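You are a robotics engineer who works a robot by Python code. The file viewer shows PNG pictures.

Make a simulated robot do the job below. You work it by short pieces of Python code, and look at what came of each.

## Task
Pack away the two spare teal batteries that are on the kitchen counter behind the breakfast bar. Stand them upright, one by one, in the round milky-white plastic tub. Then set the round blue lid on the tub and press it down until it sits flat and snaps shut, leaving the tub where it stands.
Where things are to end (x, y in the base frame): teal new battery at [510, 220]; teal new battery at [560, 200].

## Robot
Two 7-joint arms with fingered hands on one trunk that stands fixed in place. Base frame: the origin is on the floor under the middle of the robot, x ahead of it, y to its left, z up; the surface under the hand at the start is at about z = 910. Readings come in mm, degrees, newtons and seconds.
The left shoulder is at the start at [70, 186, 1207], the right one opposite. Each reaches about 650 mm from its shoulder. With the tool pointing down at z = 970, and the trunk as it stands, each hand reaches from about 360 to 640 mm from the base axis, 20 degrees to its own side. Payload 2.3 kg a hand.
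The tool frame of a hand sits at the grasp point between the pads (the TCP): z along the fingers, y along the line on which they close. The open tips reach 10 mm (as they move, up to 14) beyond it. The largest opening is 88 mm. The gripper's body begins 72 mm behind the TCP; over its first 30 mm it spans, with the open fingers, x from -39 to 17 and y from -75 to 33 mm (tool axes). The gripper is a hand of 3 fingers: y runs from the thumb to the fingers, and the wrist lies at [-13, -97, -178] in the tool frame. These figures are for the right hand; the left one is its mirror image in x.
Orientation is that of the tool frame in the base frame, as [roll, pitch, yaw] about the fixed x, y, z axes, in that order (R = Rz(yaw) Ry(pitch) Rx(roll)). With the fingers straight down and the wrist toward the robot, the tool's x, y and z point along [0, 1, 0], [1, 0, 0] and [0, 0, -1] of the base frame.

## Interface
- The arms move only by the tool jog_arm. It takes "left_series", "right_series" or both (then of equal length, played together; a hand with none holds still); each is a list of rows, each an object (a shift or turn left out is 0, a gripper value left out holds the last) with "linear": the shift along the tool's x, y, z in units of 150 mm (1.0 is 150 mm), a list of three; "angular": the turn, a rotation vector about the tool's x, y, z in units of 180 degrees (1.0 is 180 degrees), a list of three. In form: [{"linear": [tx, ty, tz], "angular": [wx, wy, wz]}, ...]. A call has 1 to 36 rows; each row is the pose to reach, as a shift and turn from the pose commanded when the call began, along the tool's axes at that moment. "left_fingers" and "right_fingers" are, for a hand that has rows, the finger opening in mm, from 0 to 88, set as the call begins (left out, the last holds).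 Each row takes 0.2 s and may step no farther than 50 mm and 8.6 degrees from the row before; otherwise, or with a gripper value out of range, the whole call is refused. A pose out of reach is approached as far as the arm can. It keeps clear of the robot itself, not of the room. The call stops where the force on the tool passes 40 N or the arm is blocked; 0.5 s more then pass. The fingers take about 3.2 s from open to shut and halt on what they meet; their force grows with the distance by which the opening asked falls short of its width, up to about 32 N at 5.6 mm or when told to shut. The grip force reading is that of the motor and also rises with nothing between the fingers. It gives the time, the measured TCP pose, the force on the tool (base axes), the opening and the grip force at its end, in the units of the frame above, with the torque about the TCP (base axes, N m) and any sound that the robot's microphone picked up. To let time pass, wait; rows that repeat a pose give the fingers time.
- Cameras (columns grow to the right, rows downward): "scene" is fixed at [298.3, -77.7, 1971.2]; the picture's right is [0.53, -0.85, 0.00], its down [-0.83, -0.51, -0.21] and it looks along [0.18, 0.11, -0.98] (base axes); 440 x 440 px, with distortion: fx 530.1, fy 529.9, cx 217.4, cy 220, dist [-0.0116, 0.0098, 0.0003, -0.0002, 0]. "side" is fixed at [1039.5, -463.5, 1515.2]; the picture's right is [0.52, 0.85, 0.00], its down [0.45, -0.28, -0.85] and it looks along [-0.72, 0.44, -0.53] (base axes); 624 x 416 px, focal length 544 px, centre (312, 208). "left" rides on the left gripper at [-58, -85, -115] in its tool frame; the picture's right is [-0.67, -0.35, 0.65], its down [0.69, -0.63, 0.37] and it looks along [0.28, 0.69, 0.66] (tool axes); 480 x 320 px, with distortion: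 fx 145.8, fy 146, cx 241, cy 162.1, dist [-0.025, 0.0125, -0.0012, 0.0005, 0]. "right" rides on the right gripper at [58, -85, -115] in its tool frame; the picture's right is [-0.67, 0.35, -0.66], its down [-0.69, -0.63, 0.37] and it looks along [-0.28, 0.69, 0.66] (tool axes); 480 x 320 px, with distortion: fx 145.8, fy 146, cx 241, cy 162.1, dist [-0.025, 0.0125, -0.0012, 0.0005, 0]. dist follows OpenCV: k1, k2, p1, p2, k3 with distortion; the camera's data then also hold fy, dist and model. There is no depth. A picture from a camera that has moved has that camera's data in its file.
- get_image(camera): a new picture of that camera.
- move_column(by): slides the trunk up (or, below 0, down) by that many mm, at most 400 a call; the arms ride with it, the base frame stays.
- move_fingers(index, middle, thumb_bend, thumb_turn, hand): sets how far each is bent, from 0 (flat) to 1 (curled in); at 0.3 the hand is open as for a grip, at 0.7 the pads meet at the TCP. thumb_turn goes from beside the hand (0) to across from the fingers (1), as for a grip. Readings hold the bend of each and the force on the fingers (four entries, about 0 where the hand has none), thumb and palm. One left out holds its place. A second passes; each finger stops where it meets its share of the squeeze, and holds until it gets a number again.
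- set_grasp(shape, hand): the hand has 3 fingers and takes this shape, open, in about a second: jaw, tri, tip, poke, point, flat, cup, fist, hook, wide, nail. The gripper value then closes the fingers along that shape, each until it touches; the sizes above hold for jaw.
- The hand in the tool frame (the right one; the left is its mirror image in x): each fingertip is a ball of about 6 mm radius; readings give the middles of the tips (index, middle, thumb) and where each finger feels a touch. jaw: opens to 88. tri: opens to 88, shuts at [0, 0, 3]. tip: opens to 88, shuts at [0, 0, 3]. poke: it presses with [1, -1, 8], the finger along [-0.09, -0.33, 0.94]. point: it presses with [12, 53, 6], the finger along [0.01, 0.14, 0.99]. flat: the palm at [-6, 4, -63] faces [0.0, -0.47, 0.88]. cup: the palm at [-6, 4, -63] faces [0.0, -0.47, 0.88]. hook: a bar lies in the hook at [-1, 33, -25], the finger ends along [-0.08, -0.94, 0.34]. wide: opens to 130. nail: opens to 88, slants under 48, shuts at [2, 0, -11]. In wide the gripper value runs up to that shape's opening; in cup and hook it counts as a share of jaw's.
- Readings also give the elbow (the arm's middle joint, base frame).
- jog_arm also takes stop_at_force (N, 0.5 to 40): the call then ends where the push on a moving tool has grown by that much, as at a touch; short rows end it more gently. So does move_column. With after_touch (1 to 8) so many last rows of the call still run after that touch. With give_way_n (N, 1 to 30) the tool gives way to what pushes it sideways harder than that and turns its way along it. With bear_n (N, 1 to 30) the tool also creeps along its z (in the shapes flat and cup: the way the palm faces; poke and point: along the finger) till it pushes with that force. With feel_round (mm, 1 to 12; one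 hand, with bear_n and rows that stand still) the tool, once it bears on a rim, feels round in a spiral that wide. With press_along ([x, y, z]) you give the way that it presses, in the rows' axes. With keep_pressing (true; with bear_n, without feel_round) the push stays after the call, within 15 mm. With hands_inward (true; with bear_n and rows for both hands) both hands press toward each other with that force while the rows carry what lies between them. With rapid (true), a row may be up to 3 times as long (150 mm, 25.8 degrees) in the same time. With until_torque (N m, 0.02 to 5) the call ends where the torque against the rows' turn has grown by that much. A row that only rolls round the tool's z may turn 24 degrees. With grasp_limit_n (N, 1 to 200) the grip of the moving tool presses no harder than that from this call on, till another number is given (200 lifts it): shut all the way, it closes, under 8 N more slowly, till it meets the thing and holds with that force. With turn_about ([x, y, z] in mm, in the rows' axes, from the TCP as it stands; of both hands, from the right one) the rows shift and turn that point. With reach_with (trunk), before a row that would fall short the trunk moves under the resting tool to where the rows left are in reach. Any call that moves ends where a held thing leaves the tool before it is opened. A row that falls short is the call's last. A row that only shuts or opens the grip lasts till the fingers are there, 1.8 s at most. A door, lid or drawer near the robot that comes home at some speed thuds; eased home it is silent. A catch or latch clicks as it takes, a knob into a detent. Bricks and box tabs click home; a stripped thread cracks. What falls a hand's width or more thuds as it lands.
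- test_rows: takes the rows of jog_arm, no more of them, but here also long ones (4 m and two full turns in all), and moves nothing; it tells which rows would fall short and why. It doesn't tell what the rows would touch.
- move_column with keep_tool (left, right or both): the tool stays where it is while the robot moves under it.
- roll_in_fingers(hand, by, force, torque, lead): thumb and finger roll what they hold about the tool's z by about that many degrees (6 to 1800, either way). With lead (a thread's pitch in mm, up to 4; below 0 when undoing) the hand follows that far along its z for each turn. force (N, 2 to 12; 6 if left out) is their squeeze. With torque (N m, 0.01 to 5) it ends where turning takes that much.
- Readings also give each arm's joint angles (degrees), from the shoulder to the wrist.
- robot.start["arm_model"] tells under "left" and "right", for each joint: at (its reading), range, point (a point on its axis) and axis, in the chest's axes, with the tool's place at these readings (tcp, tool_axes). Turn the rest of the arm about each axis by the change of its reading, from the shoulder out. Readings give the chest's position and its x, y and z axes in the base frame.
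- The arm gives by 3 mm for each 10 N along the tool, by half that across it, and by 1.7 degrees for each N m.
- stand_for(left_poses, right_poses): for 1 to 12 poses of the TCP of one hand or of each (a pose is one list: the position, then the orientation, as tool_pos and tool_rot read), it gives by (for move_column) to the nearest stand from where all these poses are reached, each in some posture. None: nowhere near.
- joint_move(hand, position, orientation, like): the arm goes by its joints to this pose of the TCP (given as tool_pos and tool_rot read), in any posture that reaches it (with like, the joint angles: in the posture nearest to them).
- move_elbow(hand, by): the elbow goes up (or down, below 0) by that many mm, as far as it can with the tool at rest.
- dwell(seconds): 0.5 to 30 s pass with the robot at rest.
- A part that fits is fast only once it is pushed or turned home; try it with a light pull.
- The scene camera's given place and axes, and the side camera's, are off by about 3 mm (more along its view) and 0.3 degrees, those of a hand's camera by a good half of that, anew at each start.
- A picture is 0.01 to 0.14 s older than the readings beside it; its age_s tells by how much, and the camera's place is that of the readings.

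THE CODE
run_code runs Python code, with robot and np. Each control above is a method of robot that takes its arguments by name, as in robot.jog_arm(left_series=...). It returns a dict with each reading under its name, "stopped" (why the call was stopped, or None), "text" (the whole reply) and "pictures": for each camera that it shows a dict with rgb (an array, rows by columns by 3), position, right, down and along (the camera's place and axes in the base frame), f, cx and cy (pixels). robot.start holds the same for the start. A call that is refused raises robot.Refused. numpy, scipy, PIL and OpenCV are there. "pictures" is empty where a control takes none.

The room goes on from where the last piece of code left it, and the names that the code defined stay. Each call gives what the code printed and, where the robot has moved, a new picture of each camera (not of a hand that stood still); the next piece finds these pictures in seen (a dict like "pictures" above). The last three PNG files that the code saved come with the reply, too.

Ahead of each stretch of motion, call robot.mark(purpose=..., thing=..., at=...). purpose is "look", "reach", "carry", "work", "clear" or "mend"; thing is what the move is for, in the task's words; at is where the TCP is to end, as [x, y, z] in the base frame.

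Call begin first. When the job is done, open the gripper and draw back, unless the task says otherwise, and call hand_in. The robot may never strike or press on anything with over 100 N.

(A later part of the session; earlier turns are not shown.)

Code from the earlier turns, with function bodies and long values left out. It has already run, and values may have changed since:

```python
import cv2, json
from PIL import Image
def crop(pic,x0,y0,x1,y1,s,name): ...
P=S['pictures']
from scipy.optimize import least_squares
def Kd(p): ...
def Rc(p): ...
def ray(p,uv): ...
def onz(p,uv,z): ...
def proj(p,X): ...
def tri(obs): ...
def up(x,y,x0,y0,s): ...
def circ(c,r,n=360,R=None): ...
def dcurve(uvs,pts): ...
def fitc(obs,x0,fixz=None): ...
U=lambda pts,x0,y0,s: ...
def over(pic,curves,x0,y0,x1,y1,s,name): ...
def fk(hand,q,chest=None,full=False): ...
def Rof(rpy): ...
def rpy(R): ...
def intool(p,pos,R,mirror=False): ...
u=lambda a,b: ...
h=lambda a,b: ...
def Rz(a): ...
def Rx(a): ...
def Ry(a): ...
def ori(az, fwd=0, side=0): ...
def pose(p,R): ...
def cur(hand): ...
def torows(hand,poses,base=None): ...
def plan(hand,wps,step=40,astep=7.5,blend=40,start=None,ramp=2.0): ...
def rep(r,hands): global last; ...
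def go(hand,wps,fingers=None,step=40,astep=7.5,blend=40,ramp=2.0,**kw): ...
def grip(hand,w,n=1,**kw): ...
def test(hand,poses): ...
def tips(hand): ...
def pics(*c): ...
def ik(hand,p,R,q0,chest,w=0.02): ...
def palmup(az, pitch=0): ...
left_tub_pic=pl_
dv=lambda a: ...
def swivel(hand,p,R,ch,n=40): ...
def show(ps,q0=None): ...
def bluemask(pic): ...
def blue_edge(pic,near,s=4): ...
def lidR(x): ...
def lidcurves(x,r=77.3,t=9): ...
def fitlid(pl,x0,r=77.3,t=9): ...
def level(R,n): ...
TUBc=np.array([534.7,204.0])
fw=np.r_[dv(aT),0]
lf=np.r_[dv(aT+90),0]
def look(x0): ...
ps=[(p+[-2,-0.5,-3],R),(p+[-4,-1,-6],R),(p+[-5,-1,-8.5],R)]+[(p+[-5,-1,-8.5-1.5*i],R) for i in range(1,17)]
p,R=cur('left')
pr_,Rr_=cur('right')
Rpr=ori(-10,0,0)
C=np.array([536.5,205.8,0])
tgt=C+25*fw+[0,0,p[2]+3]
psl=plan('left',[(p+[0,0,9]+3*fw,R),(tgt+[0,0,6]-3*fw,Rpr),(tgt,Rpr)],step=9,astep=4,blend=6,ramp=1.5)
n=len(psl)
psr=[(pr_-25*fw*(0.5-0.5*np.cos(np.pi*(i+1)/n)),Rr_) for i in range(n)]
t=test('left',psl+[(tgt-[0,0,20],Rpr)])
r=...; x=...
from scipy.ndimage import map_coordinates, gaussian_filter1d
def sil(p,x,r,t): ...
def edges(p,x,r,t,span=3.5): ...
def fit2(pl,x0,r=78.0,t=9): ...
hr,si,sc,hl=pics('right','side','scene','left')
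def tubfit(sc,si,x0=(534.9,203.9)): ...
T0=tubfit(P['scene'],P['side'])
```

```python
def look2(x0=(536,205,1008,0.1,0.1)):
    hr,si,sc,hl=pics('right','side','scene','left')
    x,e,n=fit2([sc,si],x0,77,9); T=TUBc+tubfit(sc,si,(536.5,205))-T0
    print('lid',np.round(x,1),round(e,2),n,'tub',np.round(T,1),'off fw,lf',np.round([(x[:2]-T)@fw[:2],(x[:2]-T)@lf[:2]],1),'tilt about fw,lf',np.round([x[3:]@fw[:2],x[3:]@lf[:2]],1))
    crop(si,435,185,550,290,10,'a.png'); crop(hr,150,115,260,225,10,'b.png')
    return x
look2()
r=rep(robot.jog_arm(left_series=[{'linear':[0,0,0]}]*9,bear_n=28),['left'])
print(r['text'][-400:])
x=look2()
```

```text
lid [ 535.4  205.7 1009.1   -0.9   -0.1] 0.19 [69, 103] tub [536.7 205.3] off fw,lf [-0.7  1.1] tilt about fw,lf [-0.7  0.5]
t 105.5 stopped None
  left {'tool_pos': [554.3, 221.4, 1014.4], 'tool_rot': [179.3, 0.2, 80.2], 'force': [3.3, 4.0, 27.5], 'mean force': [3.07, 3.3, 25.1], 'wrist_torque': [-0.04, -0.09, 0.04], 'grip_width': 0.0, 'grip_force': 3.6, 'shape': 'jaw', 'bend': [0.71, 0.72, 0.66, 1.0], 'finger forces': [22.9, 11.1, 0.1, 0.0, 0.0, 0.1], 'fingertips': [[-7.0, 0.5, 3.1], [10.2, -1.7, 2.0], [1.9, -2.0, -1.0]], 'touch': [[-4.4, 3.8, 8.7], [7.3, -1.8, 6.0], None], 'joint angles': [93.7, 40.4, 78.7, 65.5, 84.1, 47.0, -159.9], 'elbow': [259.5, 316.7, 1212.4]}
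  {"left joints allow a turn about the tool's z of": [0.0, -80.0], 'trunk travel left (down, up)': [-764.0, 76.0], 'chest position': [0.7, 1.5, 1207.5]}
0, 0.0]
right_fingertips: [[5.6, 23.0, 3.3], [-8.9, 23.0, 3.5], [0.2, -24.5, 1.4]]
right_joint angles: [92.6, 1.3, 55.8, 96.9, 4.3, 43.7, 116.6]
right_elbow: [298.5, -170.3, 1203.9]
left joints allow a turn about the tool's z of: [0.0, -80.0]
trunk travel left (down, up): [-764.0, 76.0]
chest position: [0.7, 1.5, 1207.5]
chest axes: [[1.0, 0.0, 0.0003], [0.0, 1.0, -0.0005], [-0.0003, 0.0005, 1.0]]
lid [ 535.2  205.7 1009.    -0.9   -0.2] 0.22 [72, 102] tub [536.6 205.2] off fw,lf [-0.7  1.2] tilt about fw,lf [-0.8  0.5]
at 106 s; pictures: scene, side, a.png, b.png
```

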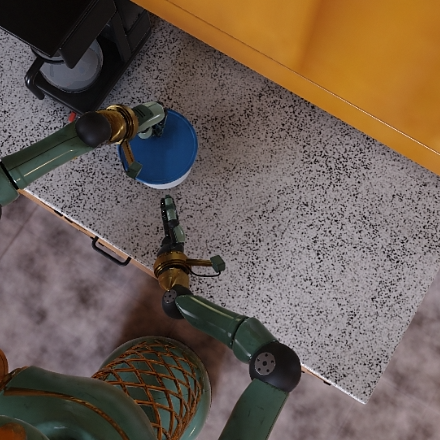

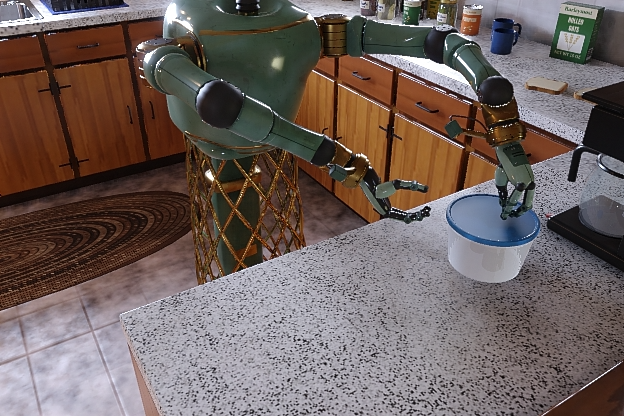

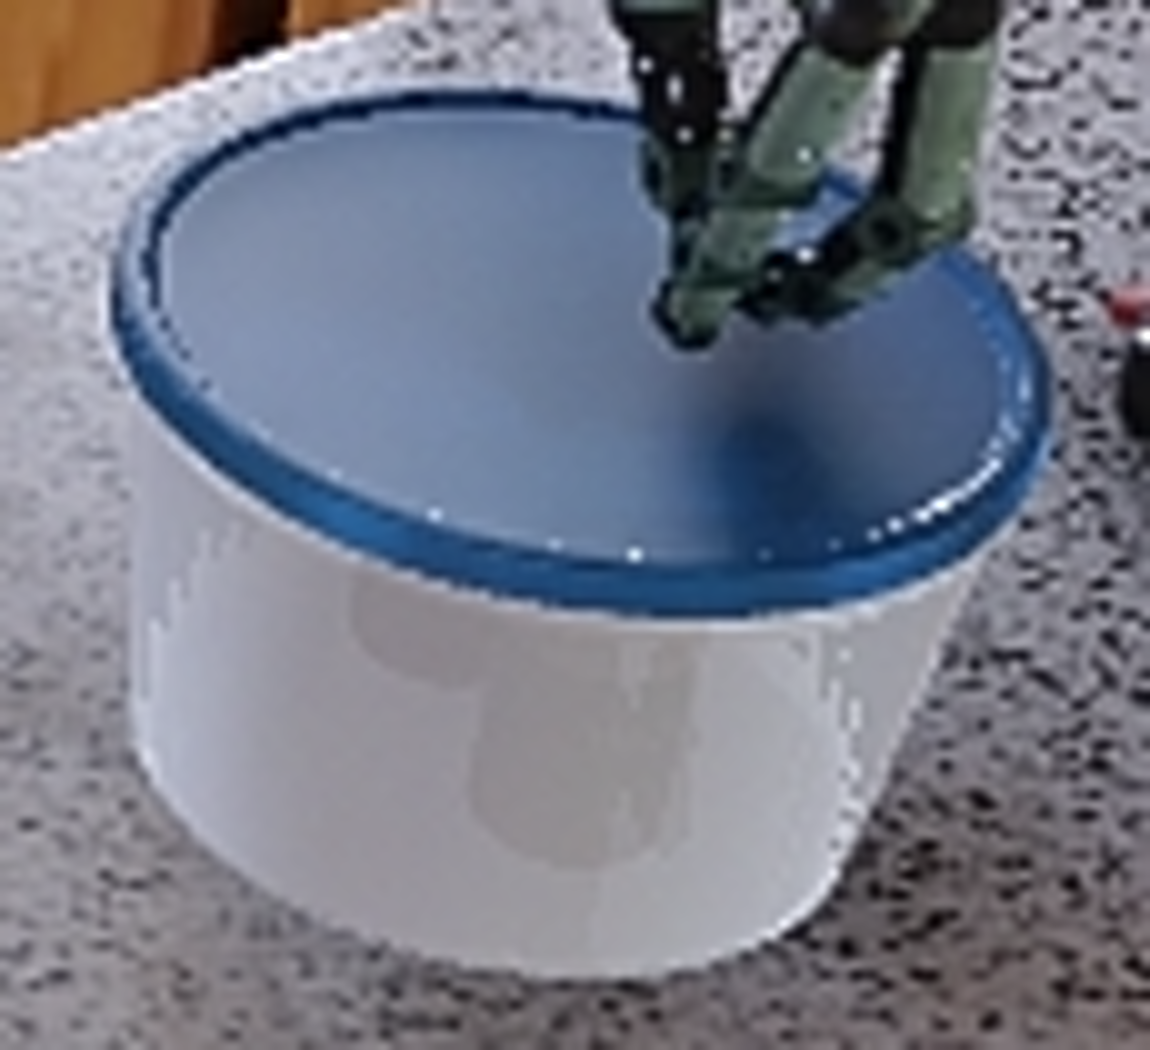

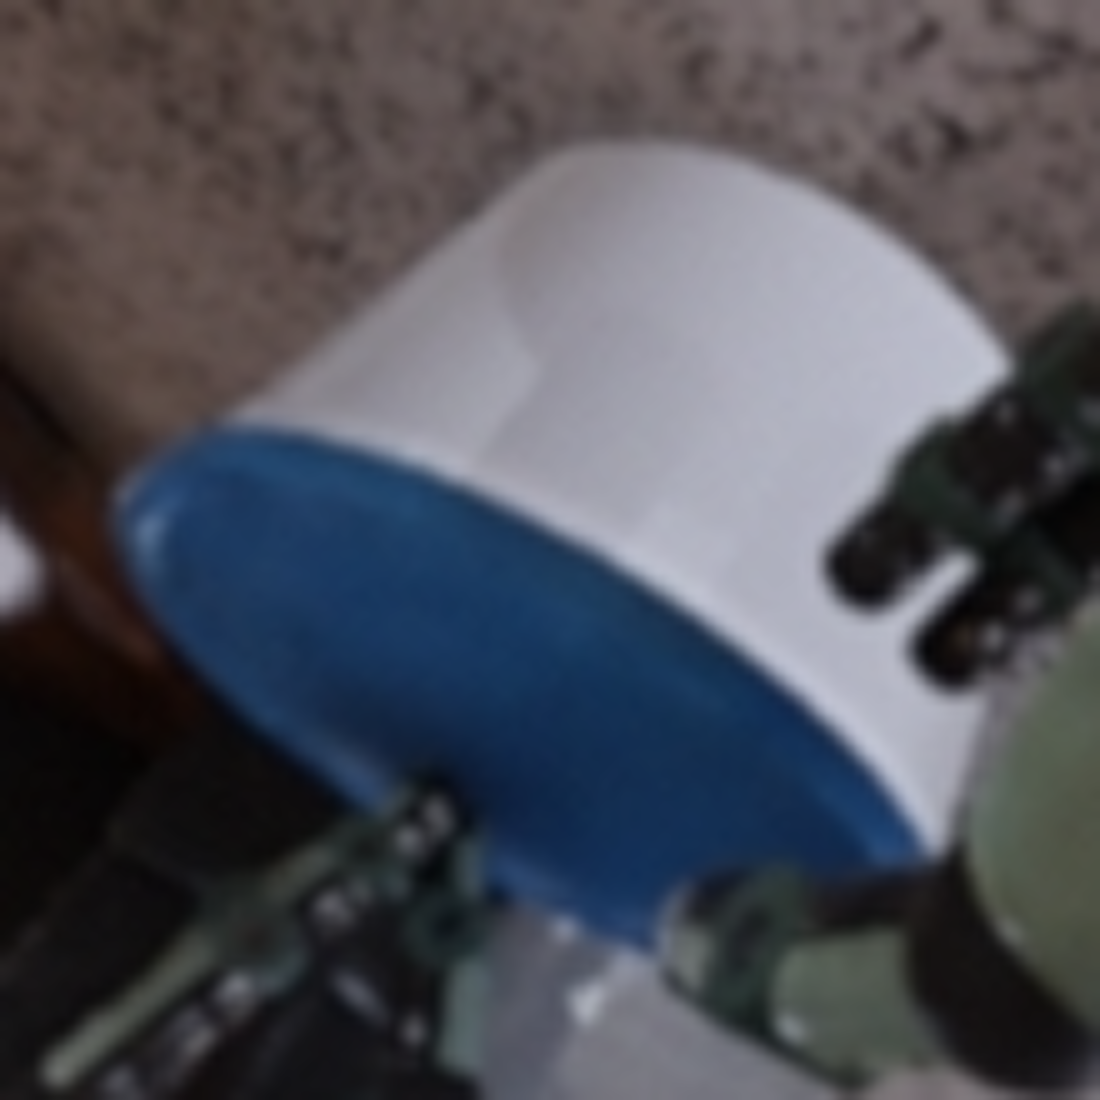

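```python
r=robot.get_image(camera='scene'); print({k:r[k] for k in r if k in('left_force','left_tool_pos','left_finger forces','clock')})
def rimpts(p,c,z,angs,sign=-1,r0=69,r1=80):
    g=np.asarray(p['rgb']).astype(float).mean(2); pts=[]
    for a in angs:
        rr=np.arange(r0,r1,.1); uv=proj(p,np.c_[np.array(c)+rr[:,None]*dv(a),np.full(len(rr),z)])
        v=gaussian_filter1d(map_coordinates(g,[uv[:,1],uv[:,0]],order=3),5); pts.append(uv[np.argmin(np.diff(v))])
    return np.array(pts)
e=rimpts(P['scene'],TUBc,1000,np.arange(-65,165,2))
for z in (998,1000,1002):
    s=least_squares(lambda c:dcurve(proj(P['scene'],circ([c[0],c[1],z],c[2])),e),[*TUBc,74],loss='cauchy',f_scale=.2); print('rim',z,np.round(s.x,2),np.median(np.abs(s.fun)))
hr,si,sc,hl=pics('right','side','scene','left')
E=edges(sc,x,77,9)
for z in (1007,1009,1011):
    s=least_squares(lambda c:dcurve(sil(sc,np.array([c[0],c[1],z,0,0]),c[2],9),E),[535,205,77],loss='cauchy',f_scale=.2); print('lid',z,np.round(s.x,2),np.median(np.abs(s.fun)))
# side picture: tub walls against the lid
def rowedge(p,v,u0,u1):
    g=np.asarray(p['rgb']).astype(float); return np.round(g[v,u0:u1].mean(1)).astype(int)
im=np.vstack([np.asarray(q['rgb'])[192:286,438:548] for q in (P['side'],si)]).astype(np.uint8)
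Image.fromarray(cv2.resize(im,None,fx=8,fy=8,interpolation=cv2.INTER_CUBIC)).save('a.png')
T=np.array([536.6,205.2])
over(P['side'],[circ([*TUBc,1000],74,200),circ([*TUBc,914.5],61.3,200)],438,190,548,290,11,'b.png')
over(left_tub_pic,[circ([*TUBc,1000],74,200)],190,80,370,265,7,'c.png')
```

```text
{}
rim 998 [534.73 204.55  74.04] 0.12622391923315107
rim 1000 [534.25 203.97  73.89] 0.12622321052605592
rim 1002 [533.76 203.39  73.74] 0.1262234617197289
lid 1007 [536.24 205.32  76.35] 0.12768103690475485
lid 1009 [535.43 205.87  77.16] 0.1665004626819713
lid 1011 [534.94 205.28  77.  ] 0.16608765810948029
at 106 s; pictures: a.png, b.png, c.png
```

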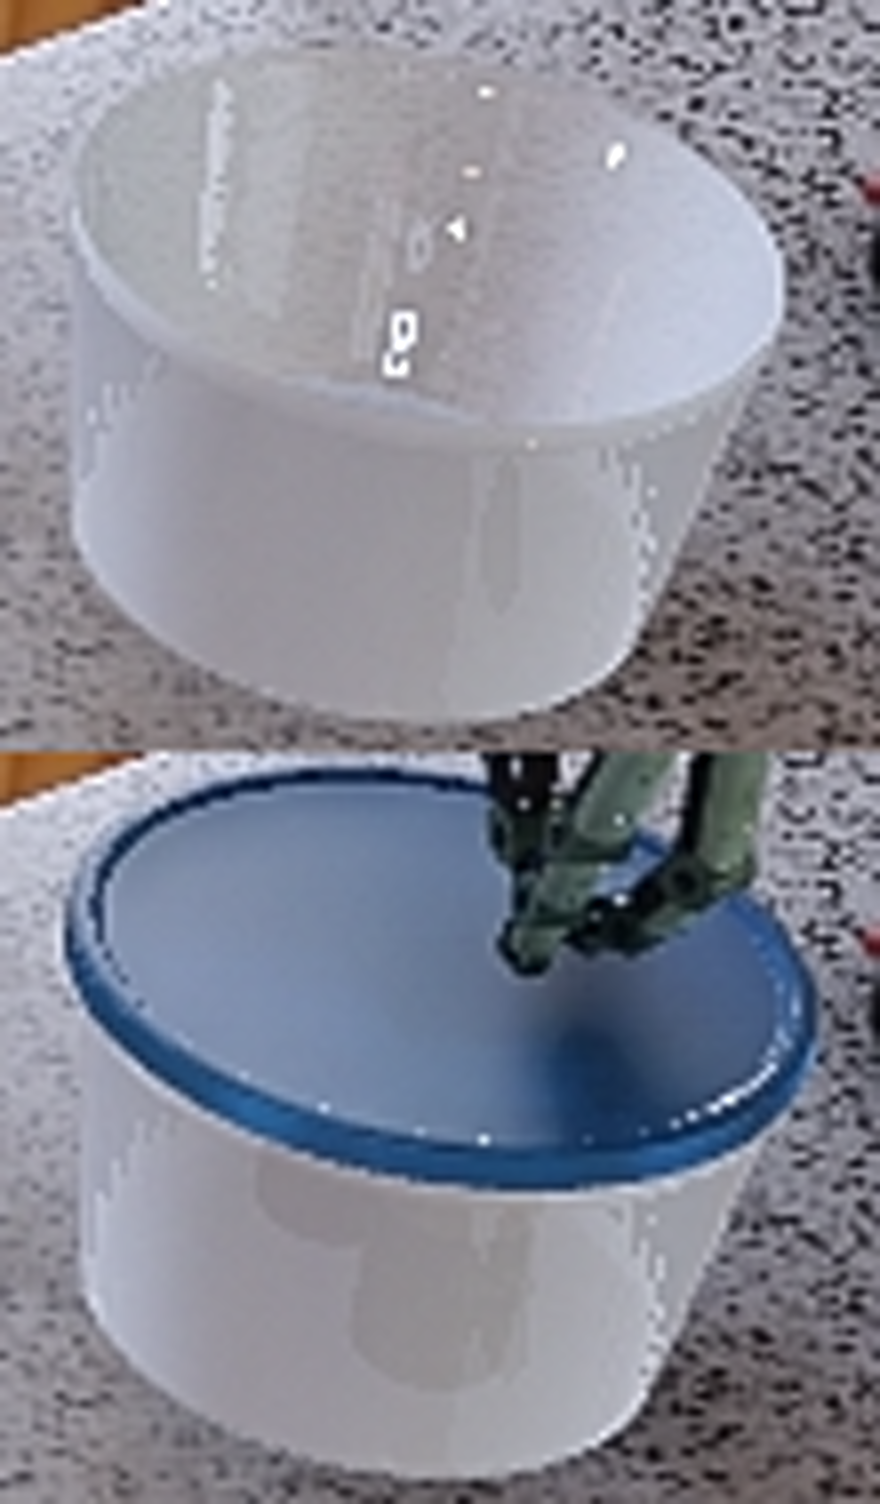

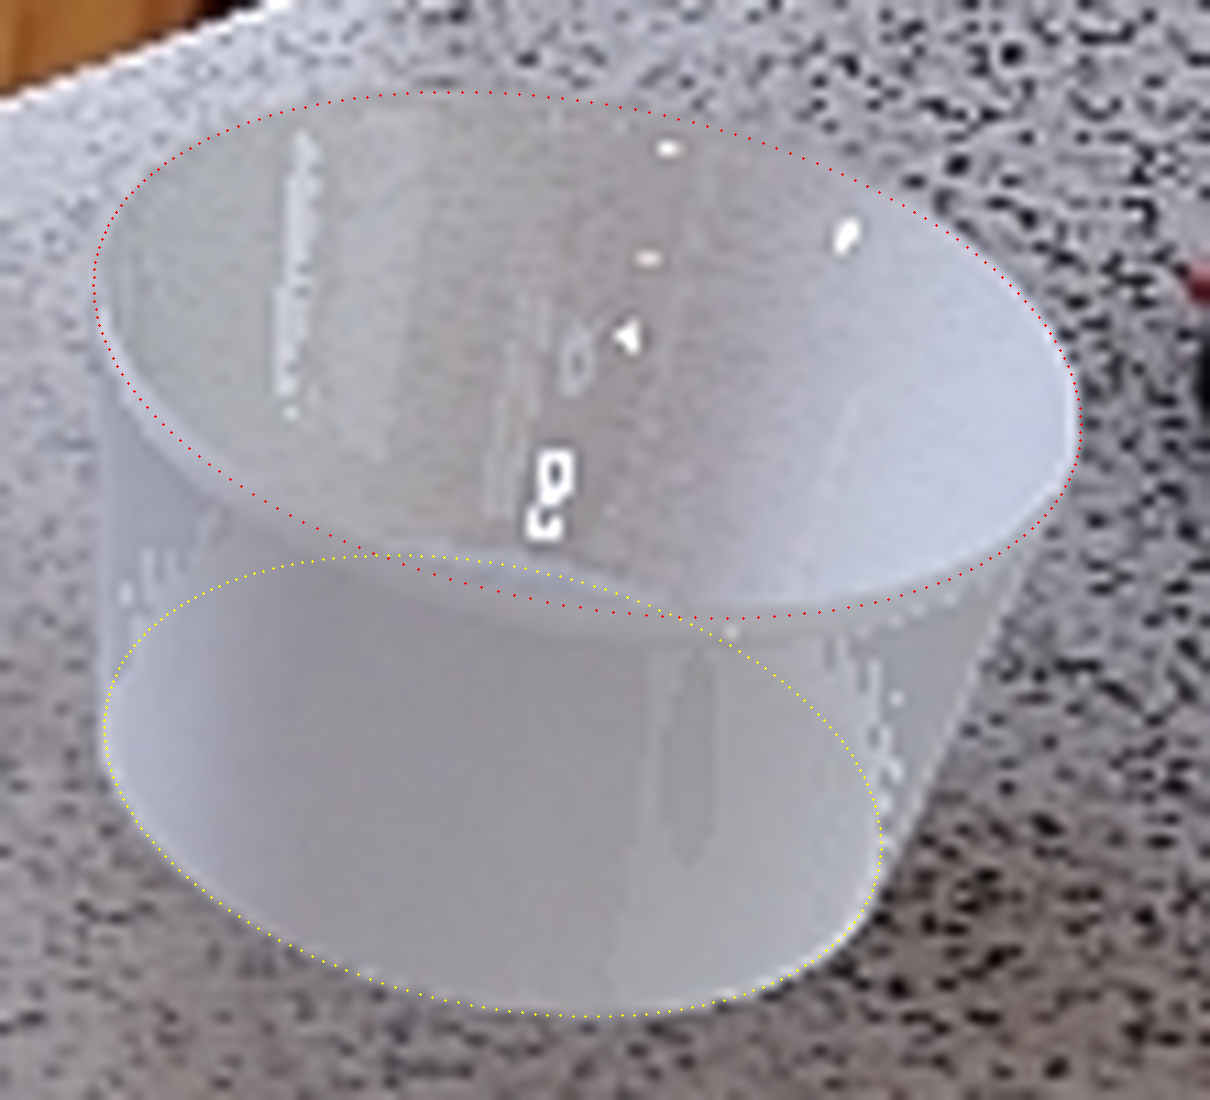

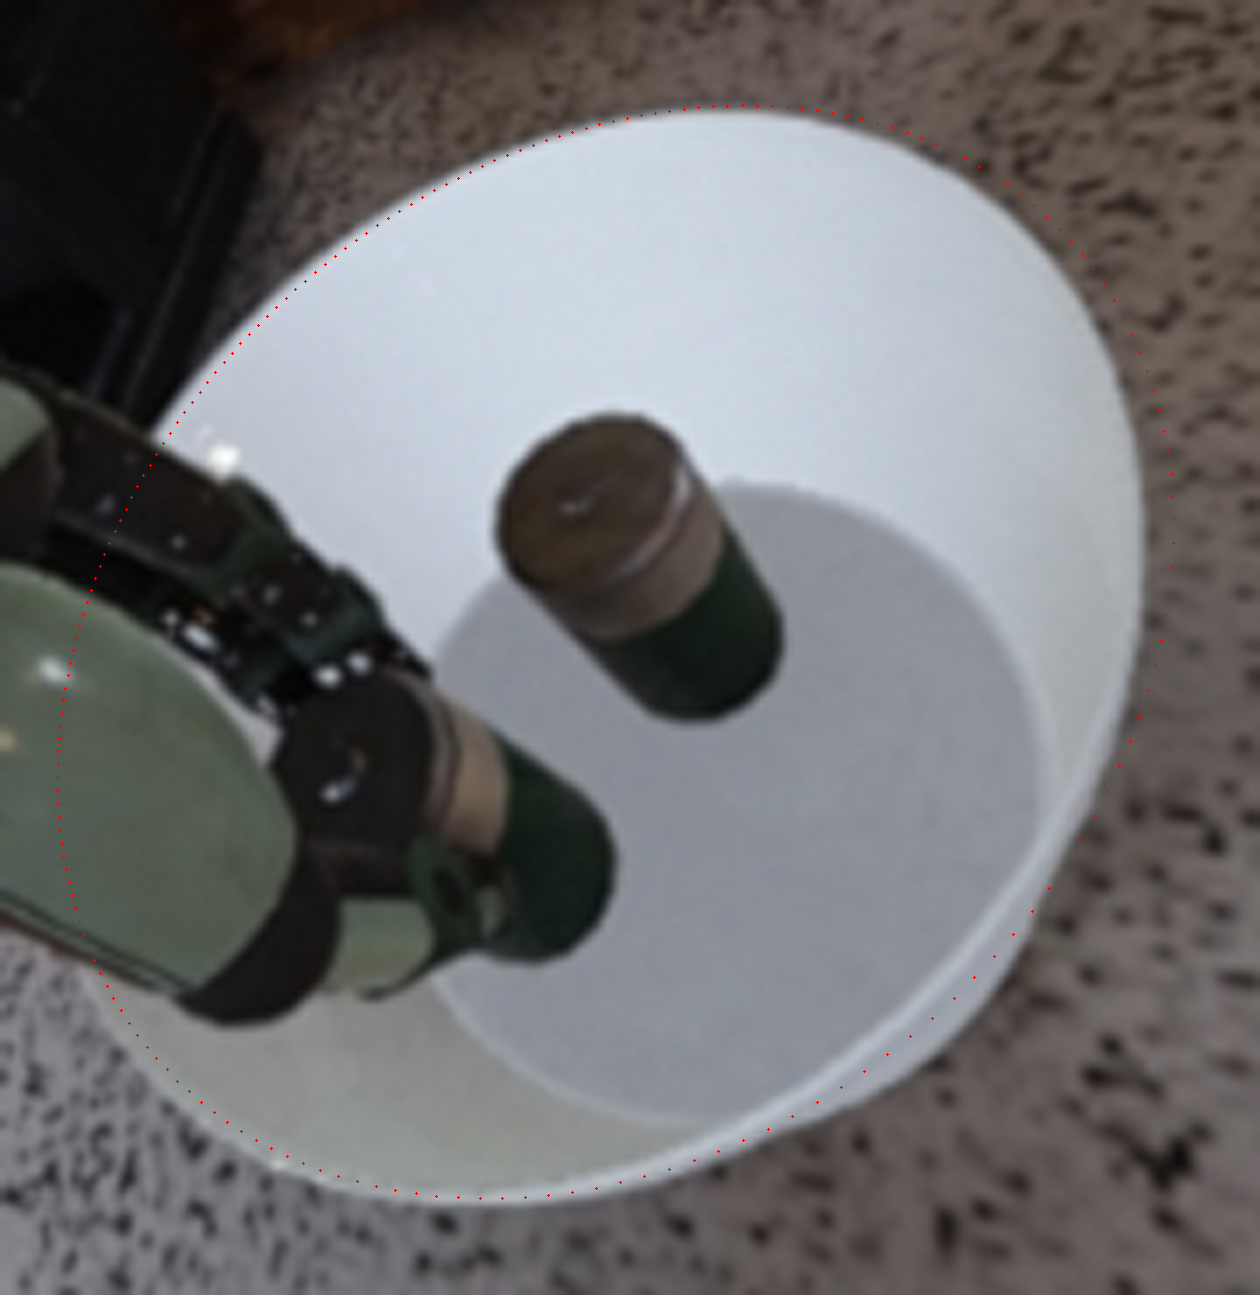

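```python
p,R=cur('left')
ps=[(p+(2.5*fw+[0,0,-5.5])*min(1,i/6),R) for i in range(1,10)]
r=rep(robot.jog_arm(left_series=torows('left',ps)),['left'])
print(r['text'][-300:])
x=look2()
```

```text
t 107.7 stopped None
  left {'tool_pos': [556.1, 221.6, 1015.1], 'tool_rot': [179.0, 0.0, 80.2], 'force': [2.8, 1.4, 34.3], 'mean force': [3.22, 1.76, 34.73], 'wrist_torque': [-0.11, -0.09, 0.04], 'grip_width': 0.0, 'grip_force': 3.2, 'shape': 'jaw', 'bend': [0.71, 0.72, 0.65, 1.0], 'finger forces': [31.4, 7.7, 0.0, 0.0, 0.1, 0.0], 'fingertips': [[-7.3, -0.6, 2.5], [10.2, -1.7, 2.0], [2.9, -4.0, -1.4]], 'touch': [[-4.7, 3.5, 8.6], [6.8, -2.6, 6.1], None], 'joint angles': [93.0, 39.8, 79.0, 63.6, 85.0, 46.4, -161.5], 'elbow': [260.7, 313.2, 1212.1]}
  {"left joints allow a turn about the tool's z of": [0.0, -70.0], 'trunk travel left (down, up)': [-764.0, 76.0], 'chest position': [-2.6, -1.8, 1206.6]}
 1.3, 55.8, 96.9, 4.3, 43.7, 116.6]
right_elbow: [298.5, -170.3, 1203.9]
left joints allow a turn about the tool's z of: [0.0, -70.0]
trunk travel left (down, up): [-764.0, 76.0]
chest position: [-2.6, -1.8, 1206.6]
chest axes: [[1.0, -0.0001, 0.0028], [0.0001, 1.0, 0.0012], [-0.0028, -0.0012, 1.0]]
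lid [ 535.2  205.6 1009.1   -0.9   -0.1] 0.21 [73, 100] tub [536.5 205.2] off fw,lf [-0.7  1.2] tilt about fw,lf [-0.8  0.5]
at 108 s; pictures: scene, side, a.png, b.png
```

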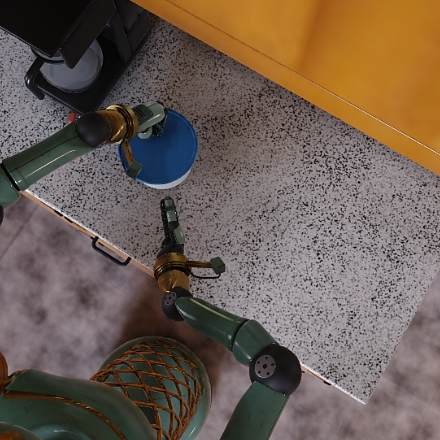

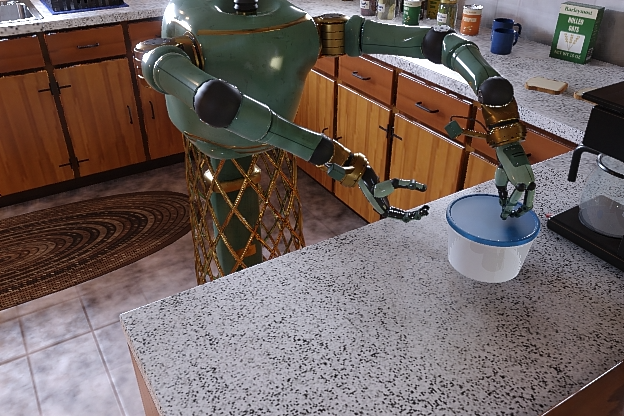

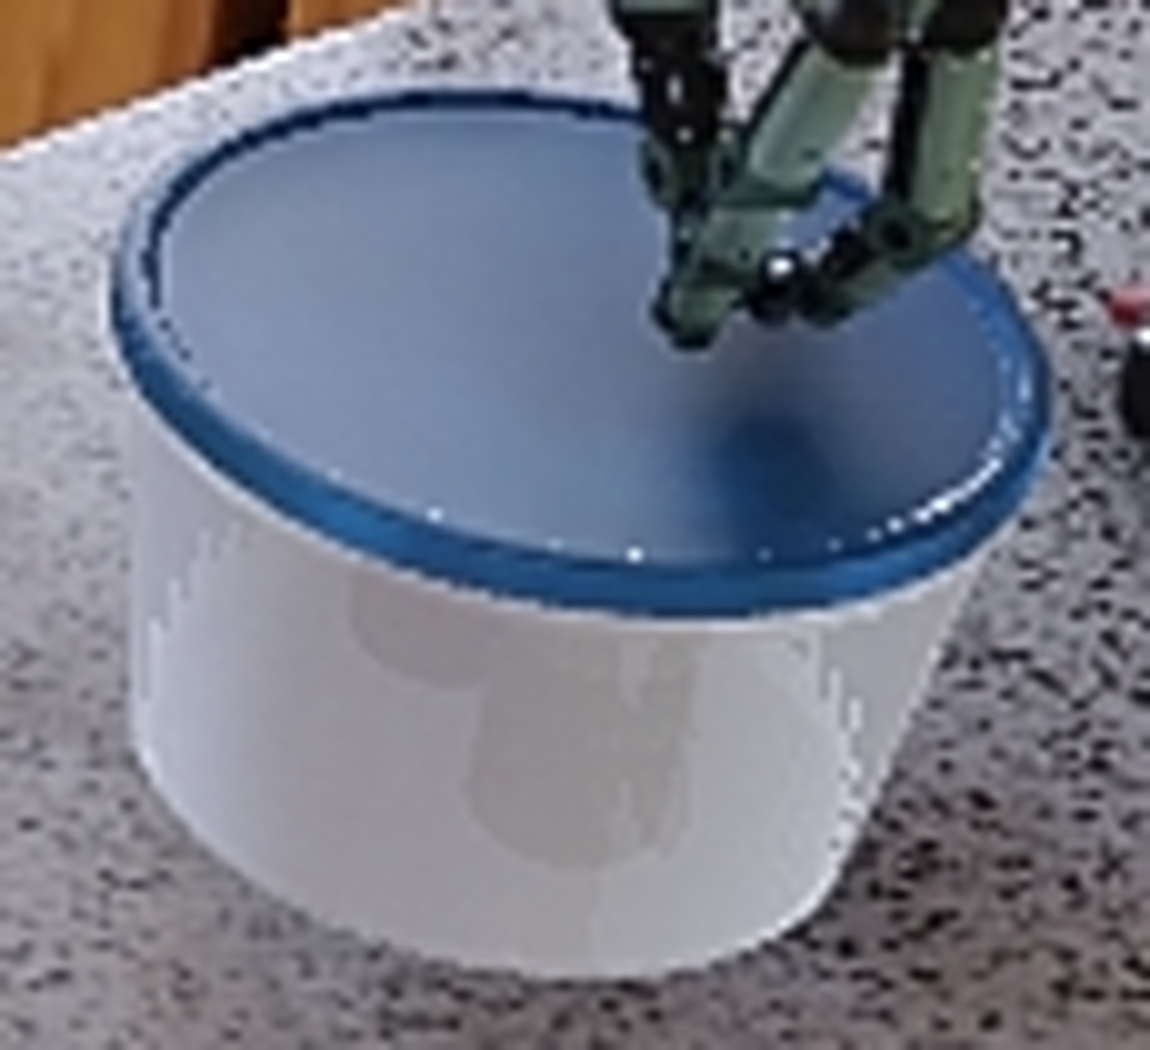

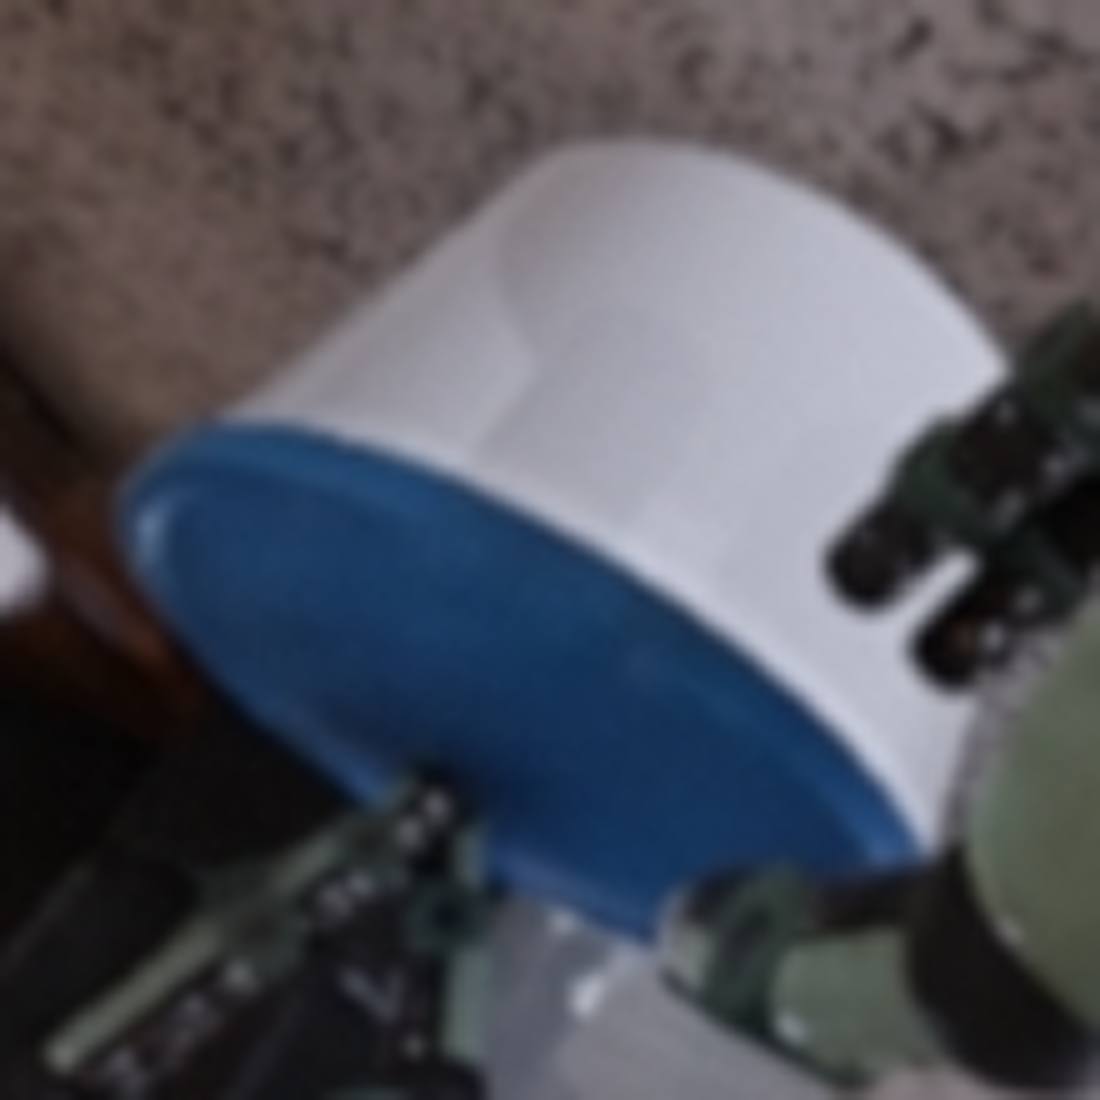

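```python
r=rep(robot.jog_arm(left_series=[{'linear':[0,0,0]}]*10,bear_n=3),['left'])
print(r['text'][-300:])
x=look2()
```

```text
t 110.2 stopped None
  left {'tool_pos': [555.8, 225.3, 1016.2], 'tool_rot': [-179.5, 0.0, 80.0], 'force': [-0.5, -0.2, 3.5], 'mean force': [-0.86, -0.46, 7.47], 'wrist_torque': [0.04, 0.02, 0.02], 'grip_width': 0.1, 'grip_force': 2.8, 'shape': 'jaw', 'bend': [0.69, 0.71, 0.65, 1.0], 'finger forces': [1.1, 3.5, 0.0, 0.0, 0.0, 0.1], 'fingertips': [[-7.1, 3.3, 3.8], [10.4, 2.3, 2.5], [2.8, -3.0, -2.0]], 'touch': [[-4.7, 6.5, 8.8], [7.0, -0.1, 7.5], None], 'joint angles': [94.8, 40.8, 78.5, 66.1, 84.8, 48.5, -160.4], 'elbow': [259.8, 317.8, 1217.6]}
  {"left joints allow a turn about the tool's z of": [0.0, -70.0], 'trunk travel left (down, up)': [-764.0, 76.0], 'chest position': [6.6, 2.2, 1207.3]}
9, 1.5, 55.9, 98.3, 4.2, 44.8, 116.7]
right_elbow: [300.3, -173.0, 1205.4]
left joints allow a turn about the tool's z of: [0.0, -70.0]
trunk travel left (down, up): [-764.0, 76.0]
chest position: [6.6, 2.2, 1207.3]
chest axes: [[1.0, 0.0001, -0.0047], [-0.0001, 1.0, -0.0019], [0.0047, 0.0019, 1.0]]
lid [ 535.7  205.8 1009.2   -0.9   -0.1] 0.18 [72, 102] tub [536.9 205.4] off fw,lf [-0.6  1.1] tilt about fw,lf [-0.8  0.5]
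at 110 s; pictures: scene, right, left, side, a.png, b.png
```

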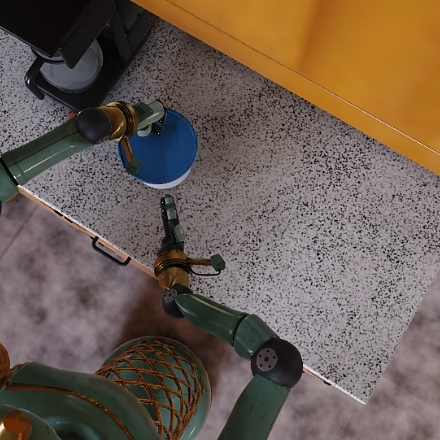

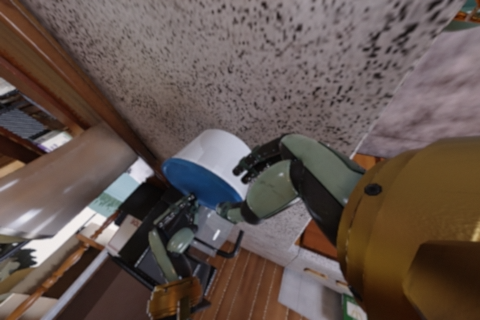

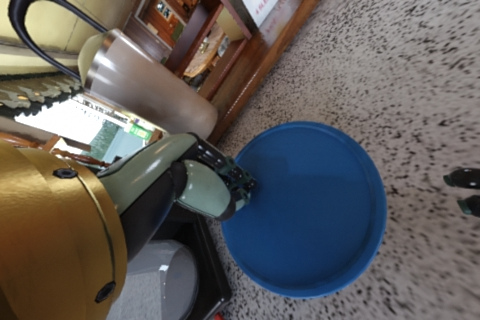

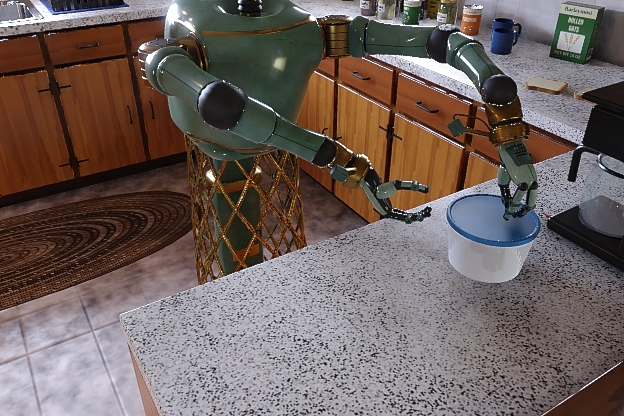

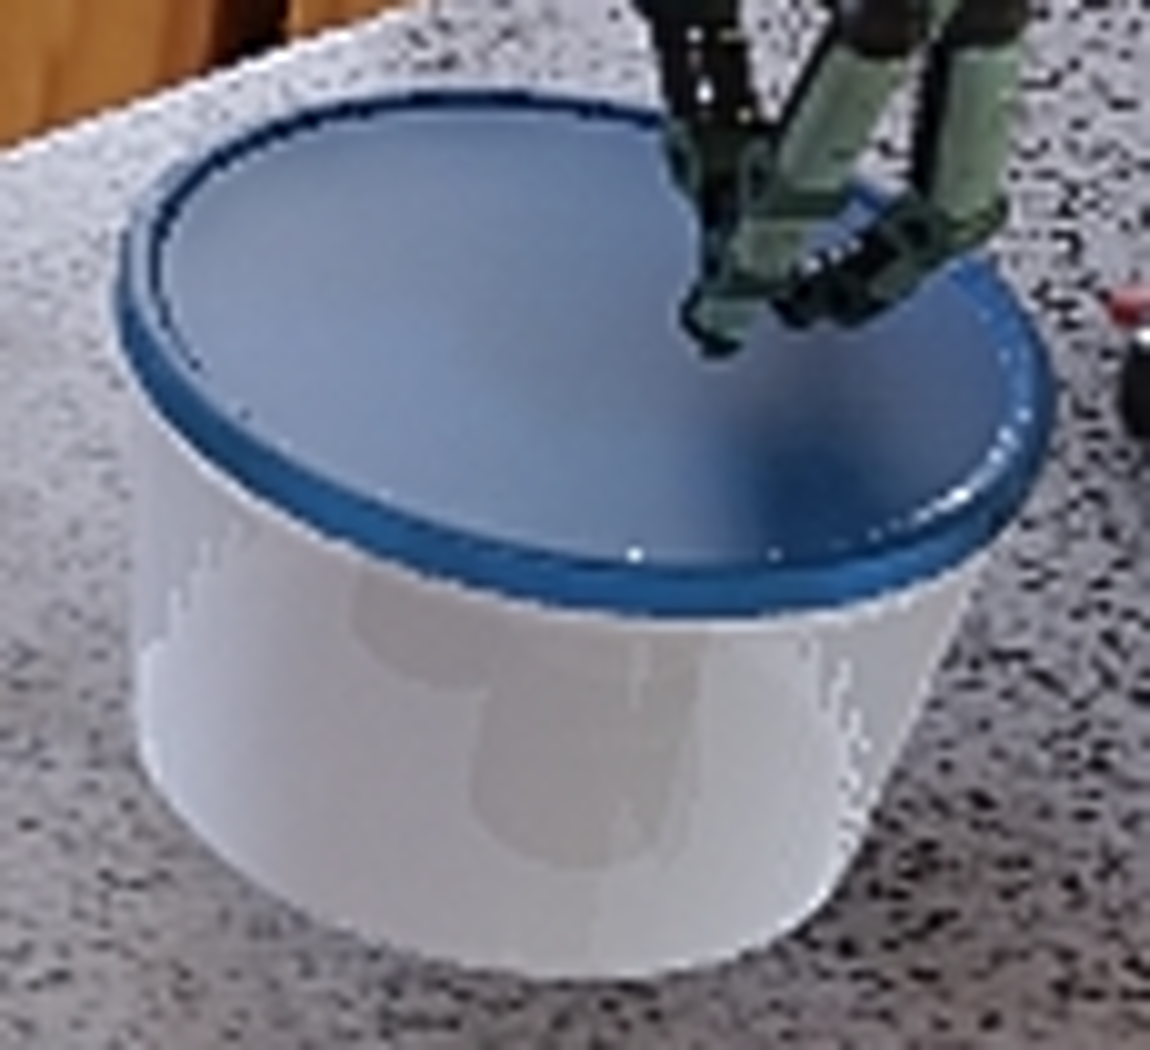

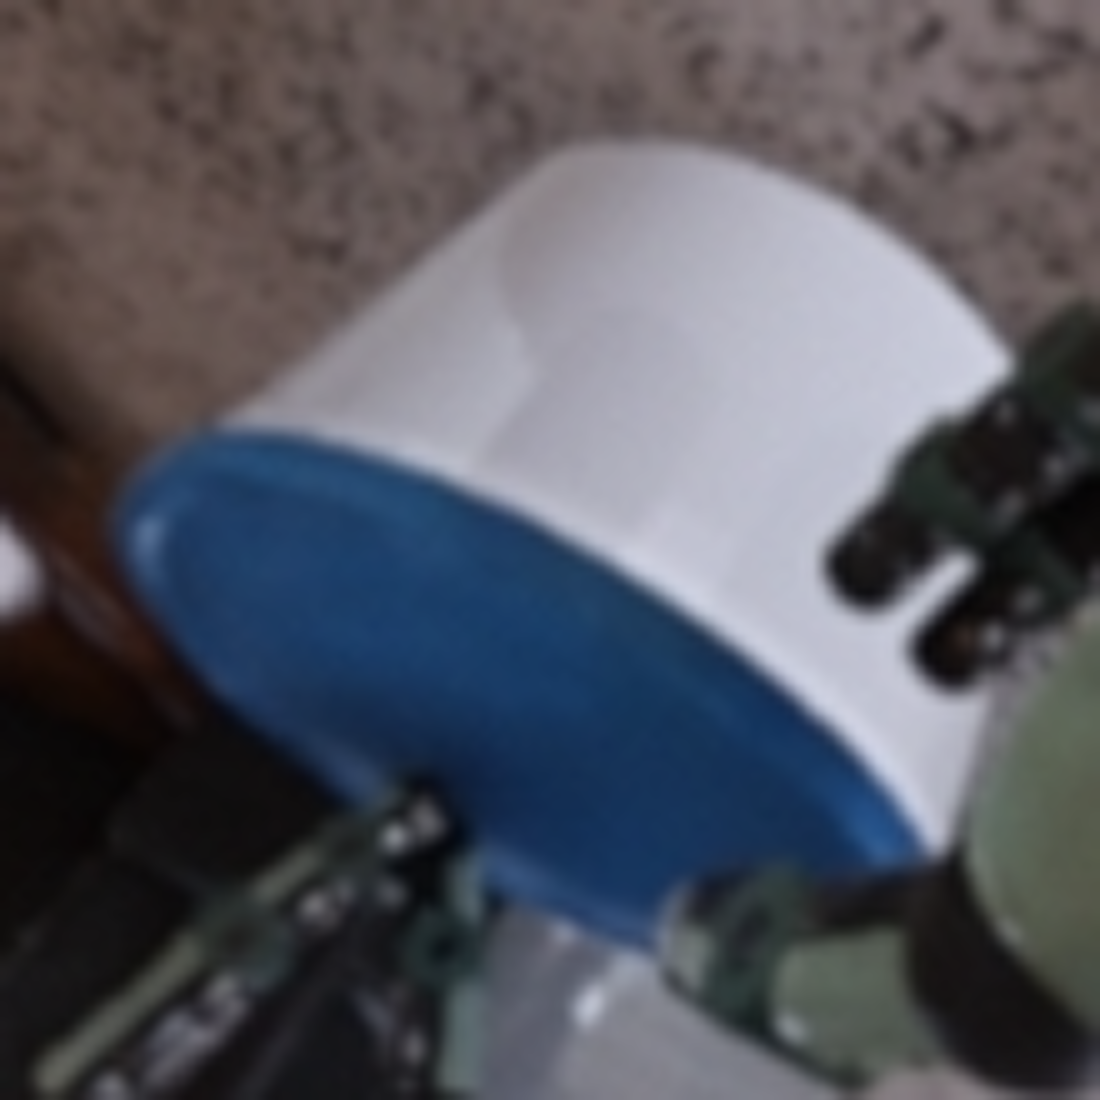

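```python
p,R=cur('left')
r=go('left',[(p+[0,0,9],R)],step=4,ramp=1)
x=look2()
```

```text
t 111.2 stopped None
  left {'tool_pos': [557.1, 225.2, 1023.4], 'tool_rot': [-179.5, 0.0, 80.0], 'force': [-0.4, 0.5, -0.4], 'wrist_torque': [-0.02, -0.02, -0.01], 'grip_width': 0.5, 'grip_force': 2.4, 'shape': 'jaw', 'bend': [0.71, 0.71, 0.65, 1.0], 'finger forces': [0.1, 0.0, 0.0, 0.1, 0.1, 0.0], 'fingertips': [[-5.2, 0.9, 2.8], [10.4, 2.3, 2.5], [4.1, -3.9, -2.3]], 'joint angles': [95.9, 40.9, 78.6, 66.4, 85.3, 49.6, -160.6], 'elbow': [259.1, 316.4, 1221.8]}
  {"left joints allow a turn about the tool's z of": [0.0, -70.0], 'trunk travel left (down, up)': [-764.0, 76.0], 'chest position': [7.0, 3.2, 1205.5]}
lid [ 535.3  205.5 1008.3    1.9   -2.1] 0.2 [77, 108] tub [536.9 205.4] off fw,lf [-1.1  1.1] tilt about fw,lf [ 0.  -2.9]
at 111 s; pictures: scene, left, side, a.png, b.png
```

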